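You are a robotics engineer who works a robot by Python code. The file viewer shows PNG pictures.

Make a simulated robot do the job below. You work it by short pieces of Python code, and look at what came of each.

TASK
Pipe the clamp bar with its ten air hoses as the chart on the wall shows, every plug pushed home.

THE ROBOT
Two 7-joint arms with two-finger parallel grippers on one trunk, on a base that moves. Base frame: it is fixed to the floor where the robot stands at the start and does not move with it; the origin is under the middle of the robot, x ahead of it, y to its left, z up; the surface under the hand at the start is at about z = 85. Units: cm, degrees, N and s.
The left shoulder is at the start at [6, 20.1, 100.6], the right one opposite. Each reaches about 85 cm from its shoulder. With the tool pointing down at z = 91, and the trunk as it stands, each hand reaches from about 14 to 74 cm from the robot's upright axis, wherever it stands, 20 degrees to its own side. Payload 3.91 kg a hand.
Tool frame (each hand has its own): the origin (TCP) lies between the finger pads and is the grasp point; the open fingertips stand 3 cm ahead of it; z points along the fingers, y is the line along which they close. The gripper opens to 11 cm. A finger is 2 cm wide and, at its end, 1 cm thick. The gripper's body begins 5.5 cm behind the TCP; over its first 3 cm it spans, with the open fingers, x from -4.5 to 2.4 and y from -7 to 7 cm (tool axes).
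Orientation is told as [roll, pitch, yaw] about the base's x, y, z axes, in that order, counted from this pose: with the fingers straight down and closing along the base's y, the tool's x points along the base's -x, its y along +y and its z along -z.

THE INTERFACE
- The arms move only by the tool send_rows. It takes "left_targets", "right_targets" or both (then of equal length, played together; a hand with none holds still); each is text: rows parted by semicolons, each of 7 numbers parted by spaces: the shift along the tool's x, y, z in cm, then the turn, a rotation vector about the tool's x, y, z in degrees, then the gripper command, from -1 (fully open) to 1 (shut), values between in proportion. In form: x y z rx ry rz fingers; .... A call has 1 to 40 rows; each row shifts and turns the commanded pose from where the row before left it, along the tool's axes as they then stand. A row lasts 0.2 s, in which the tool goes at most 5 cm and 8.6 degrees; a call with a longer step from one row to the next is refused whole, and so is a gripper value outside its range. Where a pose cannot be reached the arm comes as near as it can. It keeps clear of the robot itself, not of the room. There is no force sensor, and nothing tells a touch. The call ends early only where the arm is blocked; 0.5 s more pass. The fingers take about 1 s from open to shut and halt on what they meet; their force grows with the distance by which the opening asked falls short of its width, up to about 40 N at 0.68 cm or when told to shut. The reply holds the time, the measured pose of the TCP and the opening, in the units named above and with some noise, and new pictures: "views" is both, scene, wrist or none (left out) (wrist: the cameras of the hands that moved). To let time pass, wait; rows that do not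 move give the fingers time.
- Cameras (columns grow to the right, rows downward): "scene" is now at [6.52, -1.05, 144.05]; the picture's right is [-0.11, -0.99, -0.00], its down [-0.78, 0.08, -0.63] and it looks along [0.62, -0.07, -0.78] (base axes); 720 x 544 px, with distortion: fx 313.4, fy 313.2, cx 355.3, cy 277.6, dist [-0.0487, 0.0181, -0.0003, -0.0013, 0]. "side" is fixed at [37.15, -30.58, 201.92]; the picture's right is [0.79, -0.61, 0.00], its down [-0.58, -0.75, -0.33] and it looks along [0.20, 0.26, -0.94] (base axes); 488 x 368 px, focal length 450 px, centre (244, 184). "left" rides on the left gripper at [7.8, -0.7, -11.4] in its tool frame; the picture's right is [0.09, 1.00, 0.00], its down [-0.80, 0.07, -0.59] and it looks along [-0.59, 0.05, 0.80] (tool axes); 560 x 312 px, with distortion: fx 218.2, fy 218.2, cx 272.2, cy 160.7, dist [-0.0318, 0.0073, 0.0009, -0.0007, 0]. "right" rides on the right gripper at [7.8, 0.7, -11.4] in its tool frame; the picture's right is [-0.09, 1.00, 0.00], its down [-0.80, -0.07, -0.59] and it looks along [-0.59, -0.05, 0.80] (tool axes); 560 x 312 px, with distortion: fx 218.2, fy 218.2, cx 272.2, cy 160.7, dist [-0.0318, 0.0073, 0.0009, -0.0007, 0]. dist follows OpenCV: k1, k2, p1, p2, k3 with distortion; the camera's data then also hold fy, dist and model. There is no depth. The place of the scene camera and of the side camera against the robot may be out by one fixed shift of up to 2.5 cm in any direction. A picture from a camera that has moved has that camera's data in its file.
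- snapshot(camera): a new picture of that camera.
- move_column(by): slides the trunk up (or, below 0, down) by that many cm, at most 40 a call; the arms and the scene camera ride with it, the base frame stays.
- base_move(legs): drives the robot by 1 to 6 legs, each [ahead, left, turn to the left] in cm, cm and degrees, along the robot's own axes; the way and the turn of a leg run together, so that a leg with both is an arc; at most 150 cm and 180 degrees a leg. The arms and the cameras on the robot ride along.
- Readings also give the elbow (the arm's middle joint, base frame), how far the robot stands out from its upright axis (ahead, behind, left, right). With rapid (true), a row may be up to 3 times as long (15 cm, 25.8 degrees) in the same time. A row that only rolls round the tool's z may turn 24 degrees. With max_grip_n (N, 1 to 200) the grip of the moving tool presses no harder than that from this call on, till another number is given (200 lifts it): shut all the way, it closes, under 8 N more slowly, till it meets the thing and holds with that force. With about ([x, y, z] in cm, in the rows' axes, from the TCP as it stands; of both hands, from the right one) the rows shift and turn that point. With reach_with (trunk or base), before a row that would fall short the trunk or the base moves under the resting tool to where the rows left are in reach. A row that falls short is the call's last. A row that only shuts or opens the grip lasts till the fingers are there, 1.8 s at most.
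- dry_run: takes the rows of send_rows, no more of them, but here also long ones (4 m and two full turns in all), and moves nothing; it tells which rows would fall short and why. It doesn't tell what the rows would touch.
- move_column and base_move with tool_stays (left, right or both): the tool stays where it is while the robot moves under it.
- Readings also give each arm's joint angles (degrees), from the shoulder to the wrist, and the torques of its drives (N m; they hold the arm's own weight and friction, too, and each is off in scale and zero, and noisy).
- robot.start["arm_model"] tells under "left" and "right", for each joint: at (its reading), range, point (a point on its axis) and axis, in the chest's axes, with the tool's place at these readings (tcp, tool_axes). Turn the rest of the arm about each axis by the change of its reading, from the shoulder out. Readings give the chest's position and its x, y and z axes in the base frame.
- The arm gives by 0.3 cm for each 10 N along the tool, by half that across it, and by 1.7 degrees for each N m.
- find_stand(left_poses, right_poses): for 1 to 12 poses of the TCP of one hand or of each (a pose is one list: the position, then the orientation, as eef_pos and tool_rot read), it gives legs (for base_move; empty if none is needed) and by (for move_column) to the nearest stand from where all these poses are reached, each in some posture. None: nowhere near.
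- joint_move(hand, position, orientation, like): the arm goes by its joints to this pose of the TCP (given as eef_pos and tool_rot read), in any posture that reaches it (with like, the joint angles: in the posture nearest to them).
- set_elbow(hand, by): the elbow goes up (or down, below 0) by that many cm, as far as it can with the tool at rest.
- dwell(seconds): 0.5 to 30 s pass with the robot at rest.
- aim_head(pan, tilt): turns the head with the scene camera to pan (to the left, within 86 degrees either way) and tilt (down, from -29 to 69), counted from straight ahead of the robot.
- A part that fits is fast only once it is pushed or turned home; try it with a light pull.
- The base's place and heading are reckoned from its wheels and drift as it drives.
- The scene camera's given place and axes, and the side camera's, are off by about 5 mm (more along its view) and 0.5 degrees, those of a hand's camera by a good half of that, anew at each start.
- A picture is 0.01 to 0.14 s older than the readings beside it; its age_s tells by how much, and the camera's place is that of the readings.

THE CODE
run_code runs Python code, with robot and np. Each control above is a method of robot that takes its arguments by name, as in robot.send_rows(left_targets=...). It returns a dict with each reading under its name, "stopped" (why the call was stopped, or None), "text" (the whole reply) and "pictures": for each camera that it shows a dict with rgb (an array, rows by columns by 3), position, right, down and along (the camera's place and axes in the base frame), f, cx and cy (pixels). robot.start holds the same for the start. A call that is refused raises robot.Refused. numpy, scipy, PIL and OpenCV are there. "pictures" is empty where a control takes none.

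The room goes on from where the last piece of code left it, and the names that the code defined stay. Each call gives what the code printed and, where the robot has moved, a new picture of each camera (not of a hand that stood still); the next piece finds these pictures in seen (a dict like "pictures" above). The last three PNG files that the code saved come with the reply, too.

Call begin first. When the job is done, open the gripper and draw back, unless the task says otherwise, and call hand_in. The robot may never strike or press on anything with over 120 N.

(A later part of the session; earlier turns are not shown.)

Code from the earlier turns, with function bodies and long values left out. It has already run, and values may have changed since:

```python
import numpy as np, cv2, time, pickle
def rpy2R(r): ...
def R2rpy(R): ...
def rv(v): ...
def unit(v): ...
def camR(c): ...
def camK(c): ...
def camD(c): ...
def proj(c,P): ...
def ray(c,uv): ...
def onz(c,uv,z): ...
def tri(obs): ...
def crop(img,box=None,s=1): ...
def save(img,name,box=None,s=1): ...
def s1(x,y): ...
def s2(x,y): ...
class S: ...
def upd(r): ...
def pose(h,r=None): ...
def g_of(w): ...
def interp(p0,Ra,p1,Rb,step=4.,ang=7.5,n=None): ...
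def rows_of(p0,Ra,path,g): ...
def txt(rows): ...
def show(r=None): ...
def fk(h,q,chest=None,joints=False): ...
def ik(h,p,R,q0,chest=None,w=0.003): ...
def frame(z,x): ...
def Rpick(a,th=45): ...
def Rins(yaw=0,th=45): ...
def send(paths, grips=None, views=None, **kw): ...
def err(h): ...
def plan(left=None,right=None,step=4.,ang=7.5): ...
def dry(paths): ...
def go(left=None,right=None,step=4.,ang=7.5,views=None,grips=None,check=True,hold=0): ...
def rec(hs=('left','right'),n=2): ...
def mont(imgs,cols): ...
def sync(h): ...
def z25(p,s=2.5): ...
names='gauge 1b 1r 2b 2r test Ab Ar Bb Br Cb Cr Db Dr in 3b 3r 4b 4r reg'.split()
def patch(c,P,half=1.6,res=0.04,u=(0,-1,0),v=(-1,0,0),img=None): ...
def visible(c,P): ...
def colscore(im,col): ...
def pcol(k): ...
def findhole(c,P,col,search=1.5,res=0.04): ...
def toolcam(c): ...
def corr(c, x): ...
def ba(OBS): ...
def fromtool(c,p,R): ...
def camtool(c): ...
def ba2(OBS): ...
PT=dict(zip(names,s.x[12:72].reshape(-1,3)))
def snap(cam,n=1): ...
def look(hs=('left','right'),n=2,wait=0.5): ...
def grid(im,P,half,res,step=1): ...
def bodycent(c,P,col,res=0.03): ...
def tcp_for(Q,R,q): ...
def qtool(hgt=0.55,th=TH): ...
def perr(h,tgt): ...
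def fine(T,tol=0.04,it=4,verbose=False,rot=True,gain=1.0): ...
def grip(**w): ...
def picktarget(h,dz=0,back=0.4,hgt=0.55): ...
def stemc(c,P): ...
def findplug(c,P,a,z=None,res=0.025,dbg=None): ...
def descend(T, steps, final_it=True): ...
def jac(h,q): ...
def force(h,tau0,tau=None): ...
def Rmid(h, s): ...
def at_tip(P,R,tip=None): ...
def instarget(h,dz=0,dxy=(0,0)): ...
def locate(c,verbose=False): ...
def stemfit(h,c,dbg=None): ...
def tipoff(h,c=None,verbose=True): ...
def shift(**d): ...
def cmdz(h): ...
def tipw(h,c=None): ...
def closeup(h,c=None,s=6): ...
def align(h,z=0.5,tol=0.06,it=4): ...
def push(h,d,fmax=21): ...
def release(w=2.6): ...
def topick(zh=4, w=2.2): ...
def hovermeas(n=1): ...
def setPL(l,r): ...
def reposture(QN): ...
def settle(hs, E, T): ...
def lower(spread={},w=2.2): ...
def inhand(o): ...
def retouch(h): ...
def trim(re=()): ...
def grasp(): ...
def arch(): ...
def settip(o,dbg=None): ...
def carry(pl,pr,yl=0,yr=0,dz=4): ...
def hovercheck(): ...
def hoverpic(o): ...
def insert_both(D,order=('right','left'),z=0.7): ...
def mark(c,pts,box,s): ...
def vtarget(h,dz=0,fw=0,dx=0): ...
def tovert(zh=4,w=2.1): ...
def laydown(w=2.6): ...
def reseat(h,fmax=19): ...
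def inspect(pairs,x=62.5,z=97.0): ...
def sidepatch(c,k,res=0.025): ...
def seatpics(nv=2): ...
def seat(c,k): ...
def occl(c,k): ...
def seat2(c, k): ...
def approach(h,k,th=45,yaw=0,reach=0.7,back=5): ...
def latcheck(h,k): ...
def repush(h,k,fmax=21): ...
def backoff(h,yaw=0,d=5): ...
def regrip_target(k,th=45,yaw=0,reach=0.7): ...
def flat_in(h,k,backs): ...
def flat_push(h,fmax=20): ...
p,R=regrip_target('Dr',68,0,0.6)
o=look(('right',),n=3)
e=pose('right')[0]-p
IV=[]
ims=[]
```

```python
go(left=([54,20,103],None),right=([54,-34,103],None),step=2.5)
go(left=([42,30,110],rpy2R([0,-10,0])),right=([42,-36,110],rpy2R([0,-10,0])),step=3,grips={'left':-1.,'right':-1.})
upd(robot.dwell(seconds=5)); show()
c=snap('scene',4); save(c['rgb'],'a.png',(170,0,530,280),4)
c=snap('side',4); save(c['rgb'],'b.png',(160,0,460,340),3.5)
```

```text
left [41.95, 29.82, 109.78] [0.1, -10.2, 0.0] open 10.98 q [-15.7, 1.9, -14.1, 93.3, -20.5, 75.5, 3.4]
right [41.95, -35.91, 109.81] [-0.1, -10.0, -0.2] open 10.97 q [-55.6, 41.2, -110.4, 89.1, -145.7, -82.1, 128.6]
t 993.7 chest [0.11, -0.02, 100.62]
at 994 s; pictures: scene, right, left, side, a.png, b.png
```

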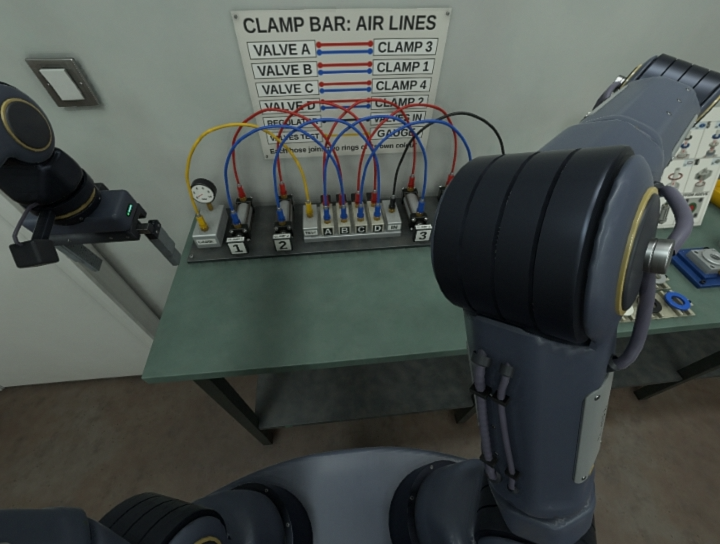

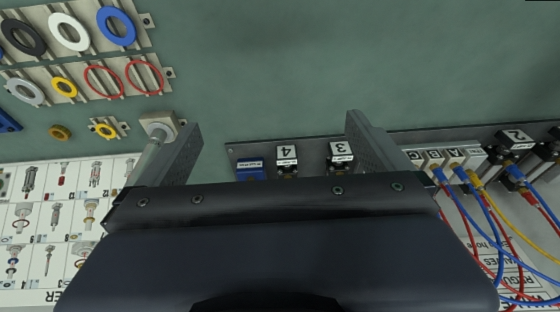

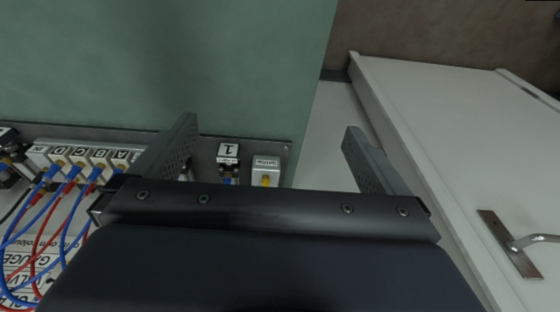

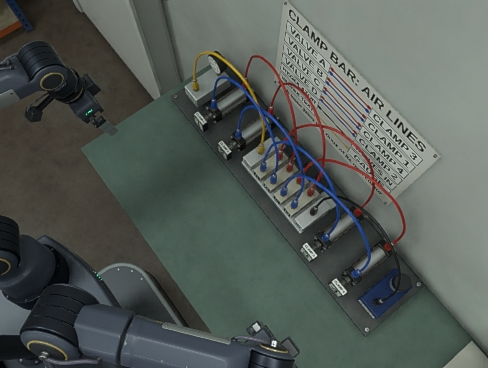

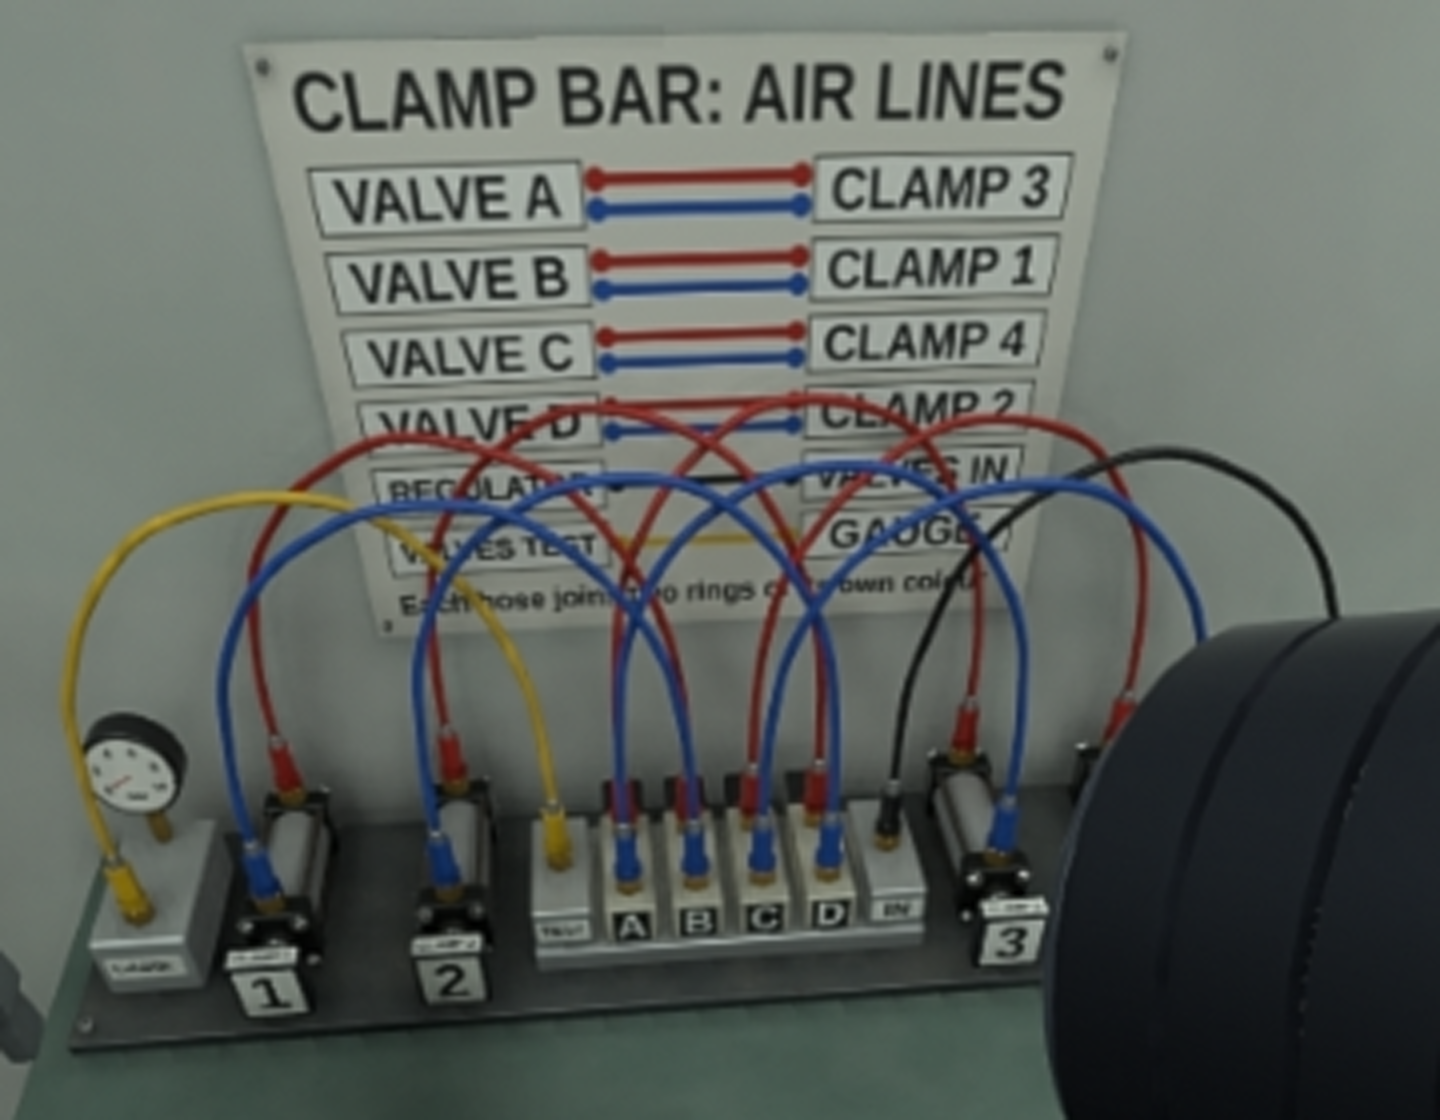

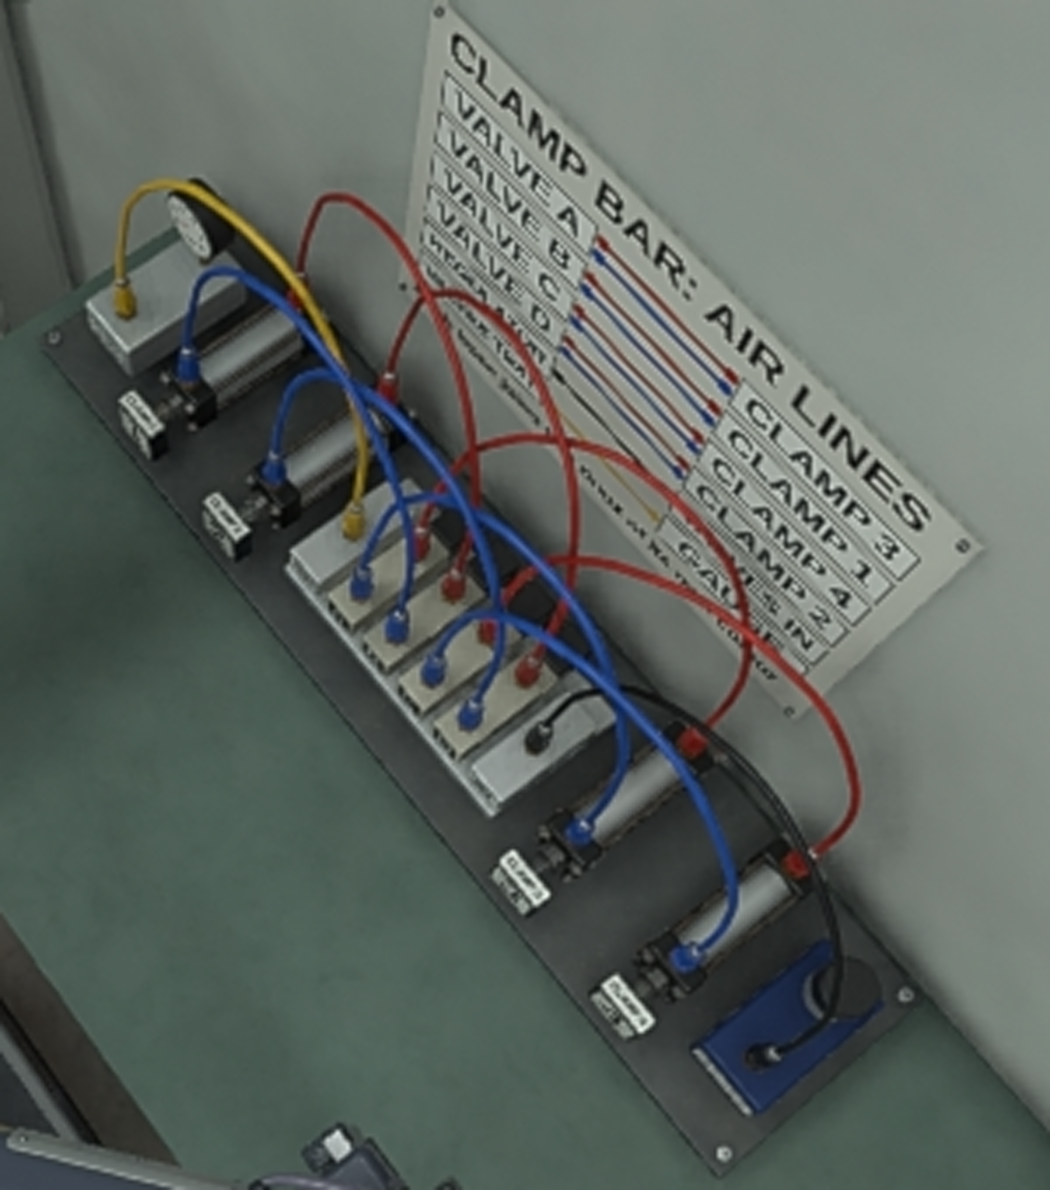

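Request:
hand_in()

```text
Handed in.
```

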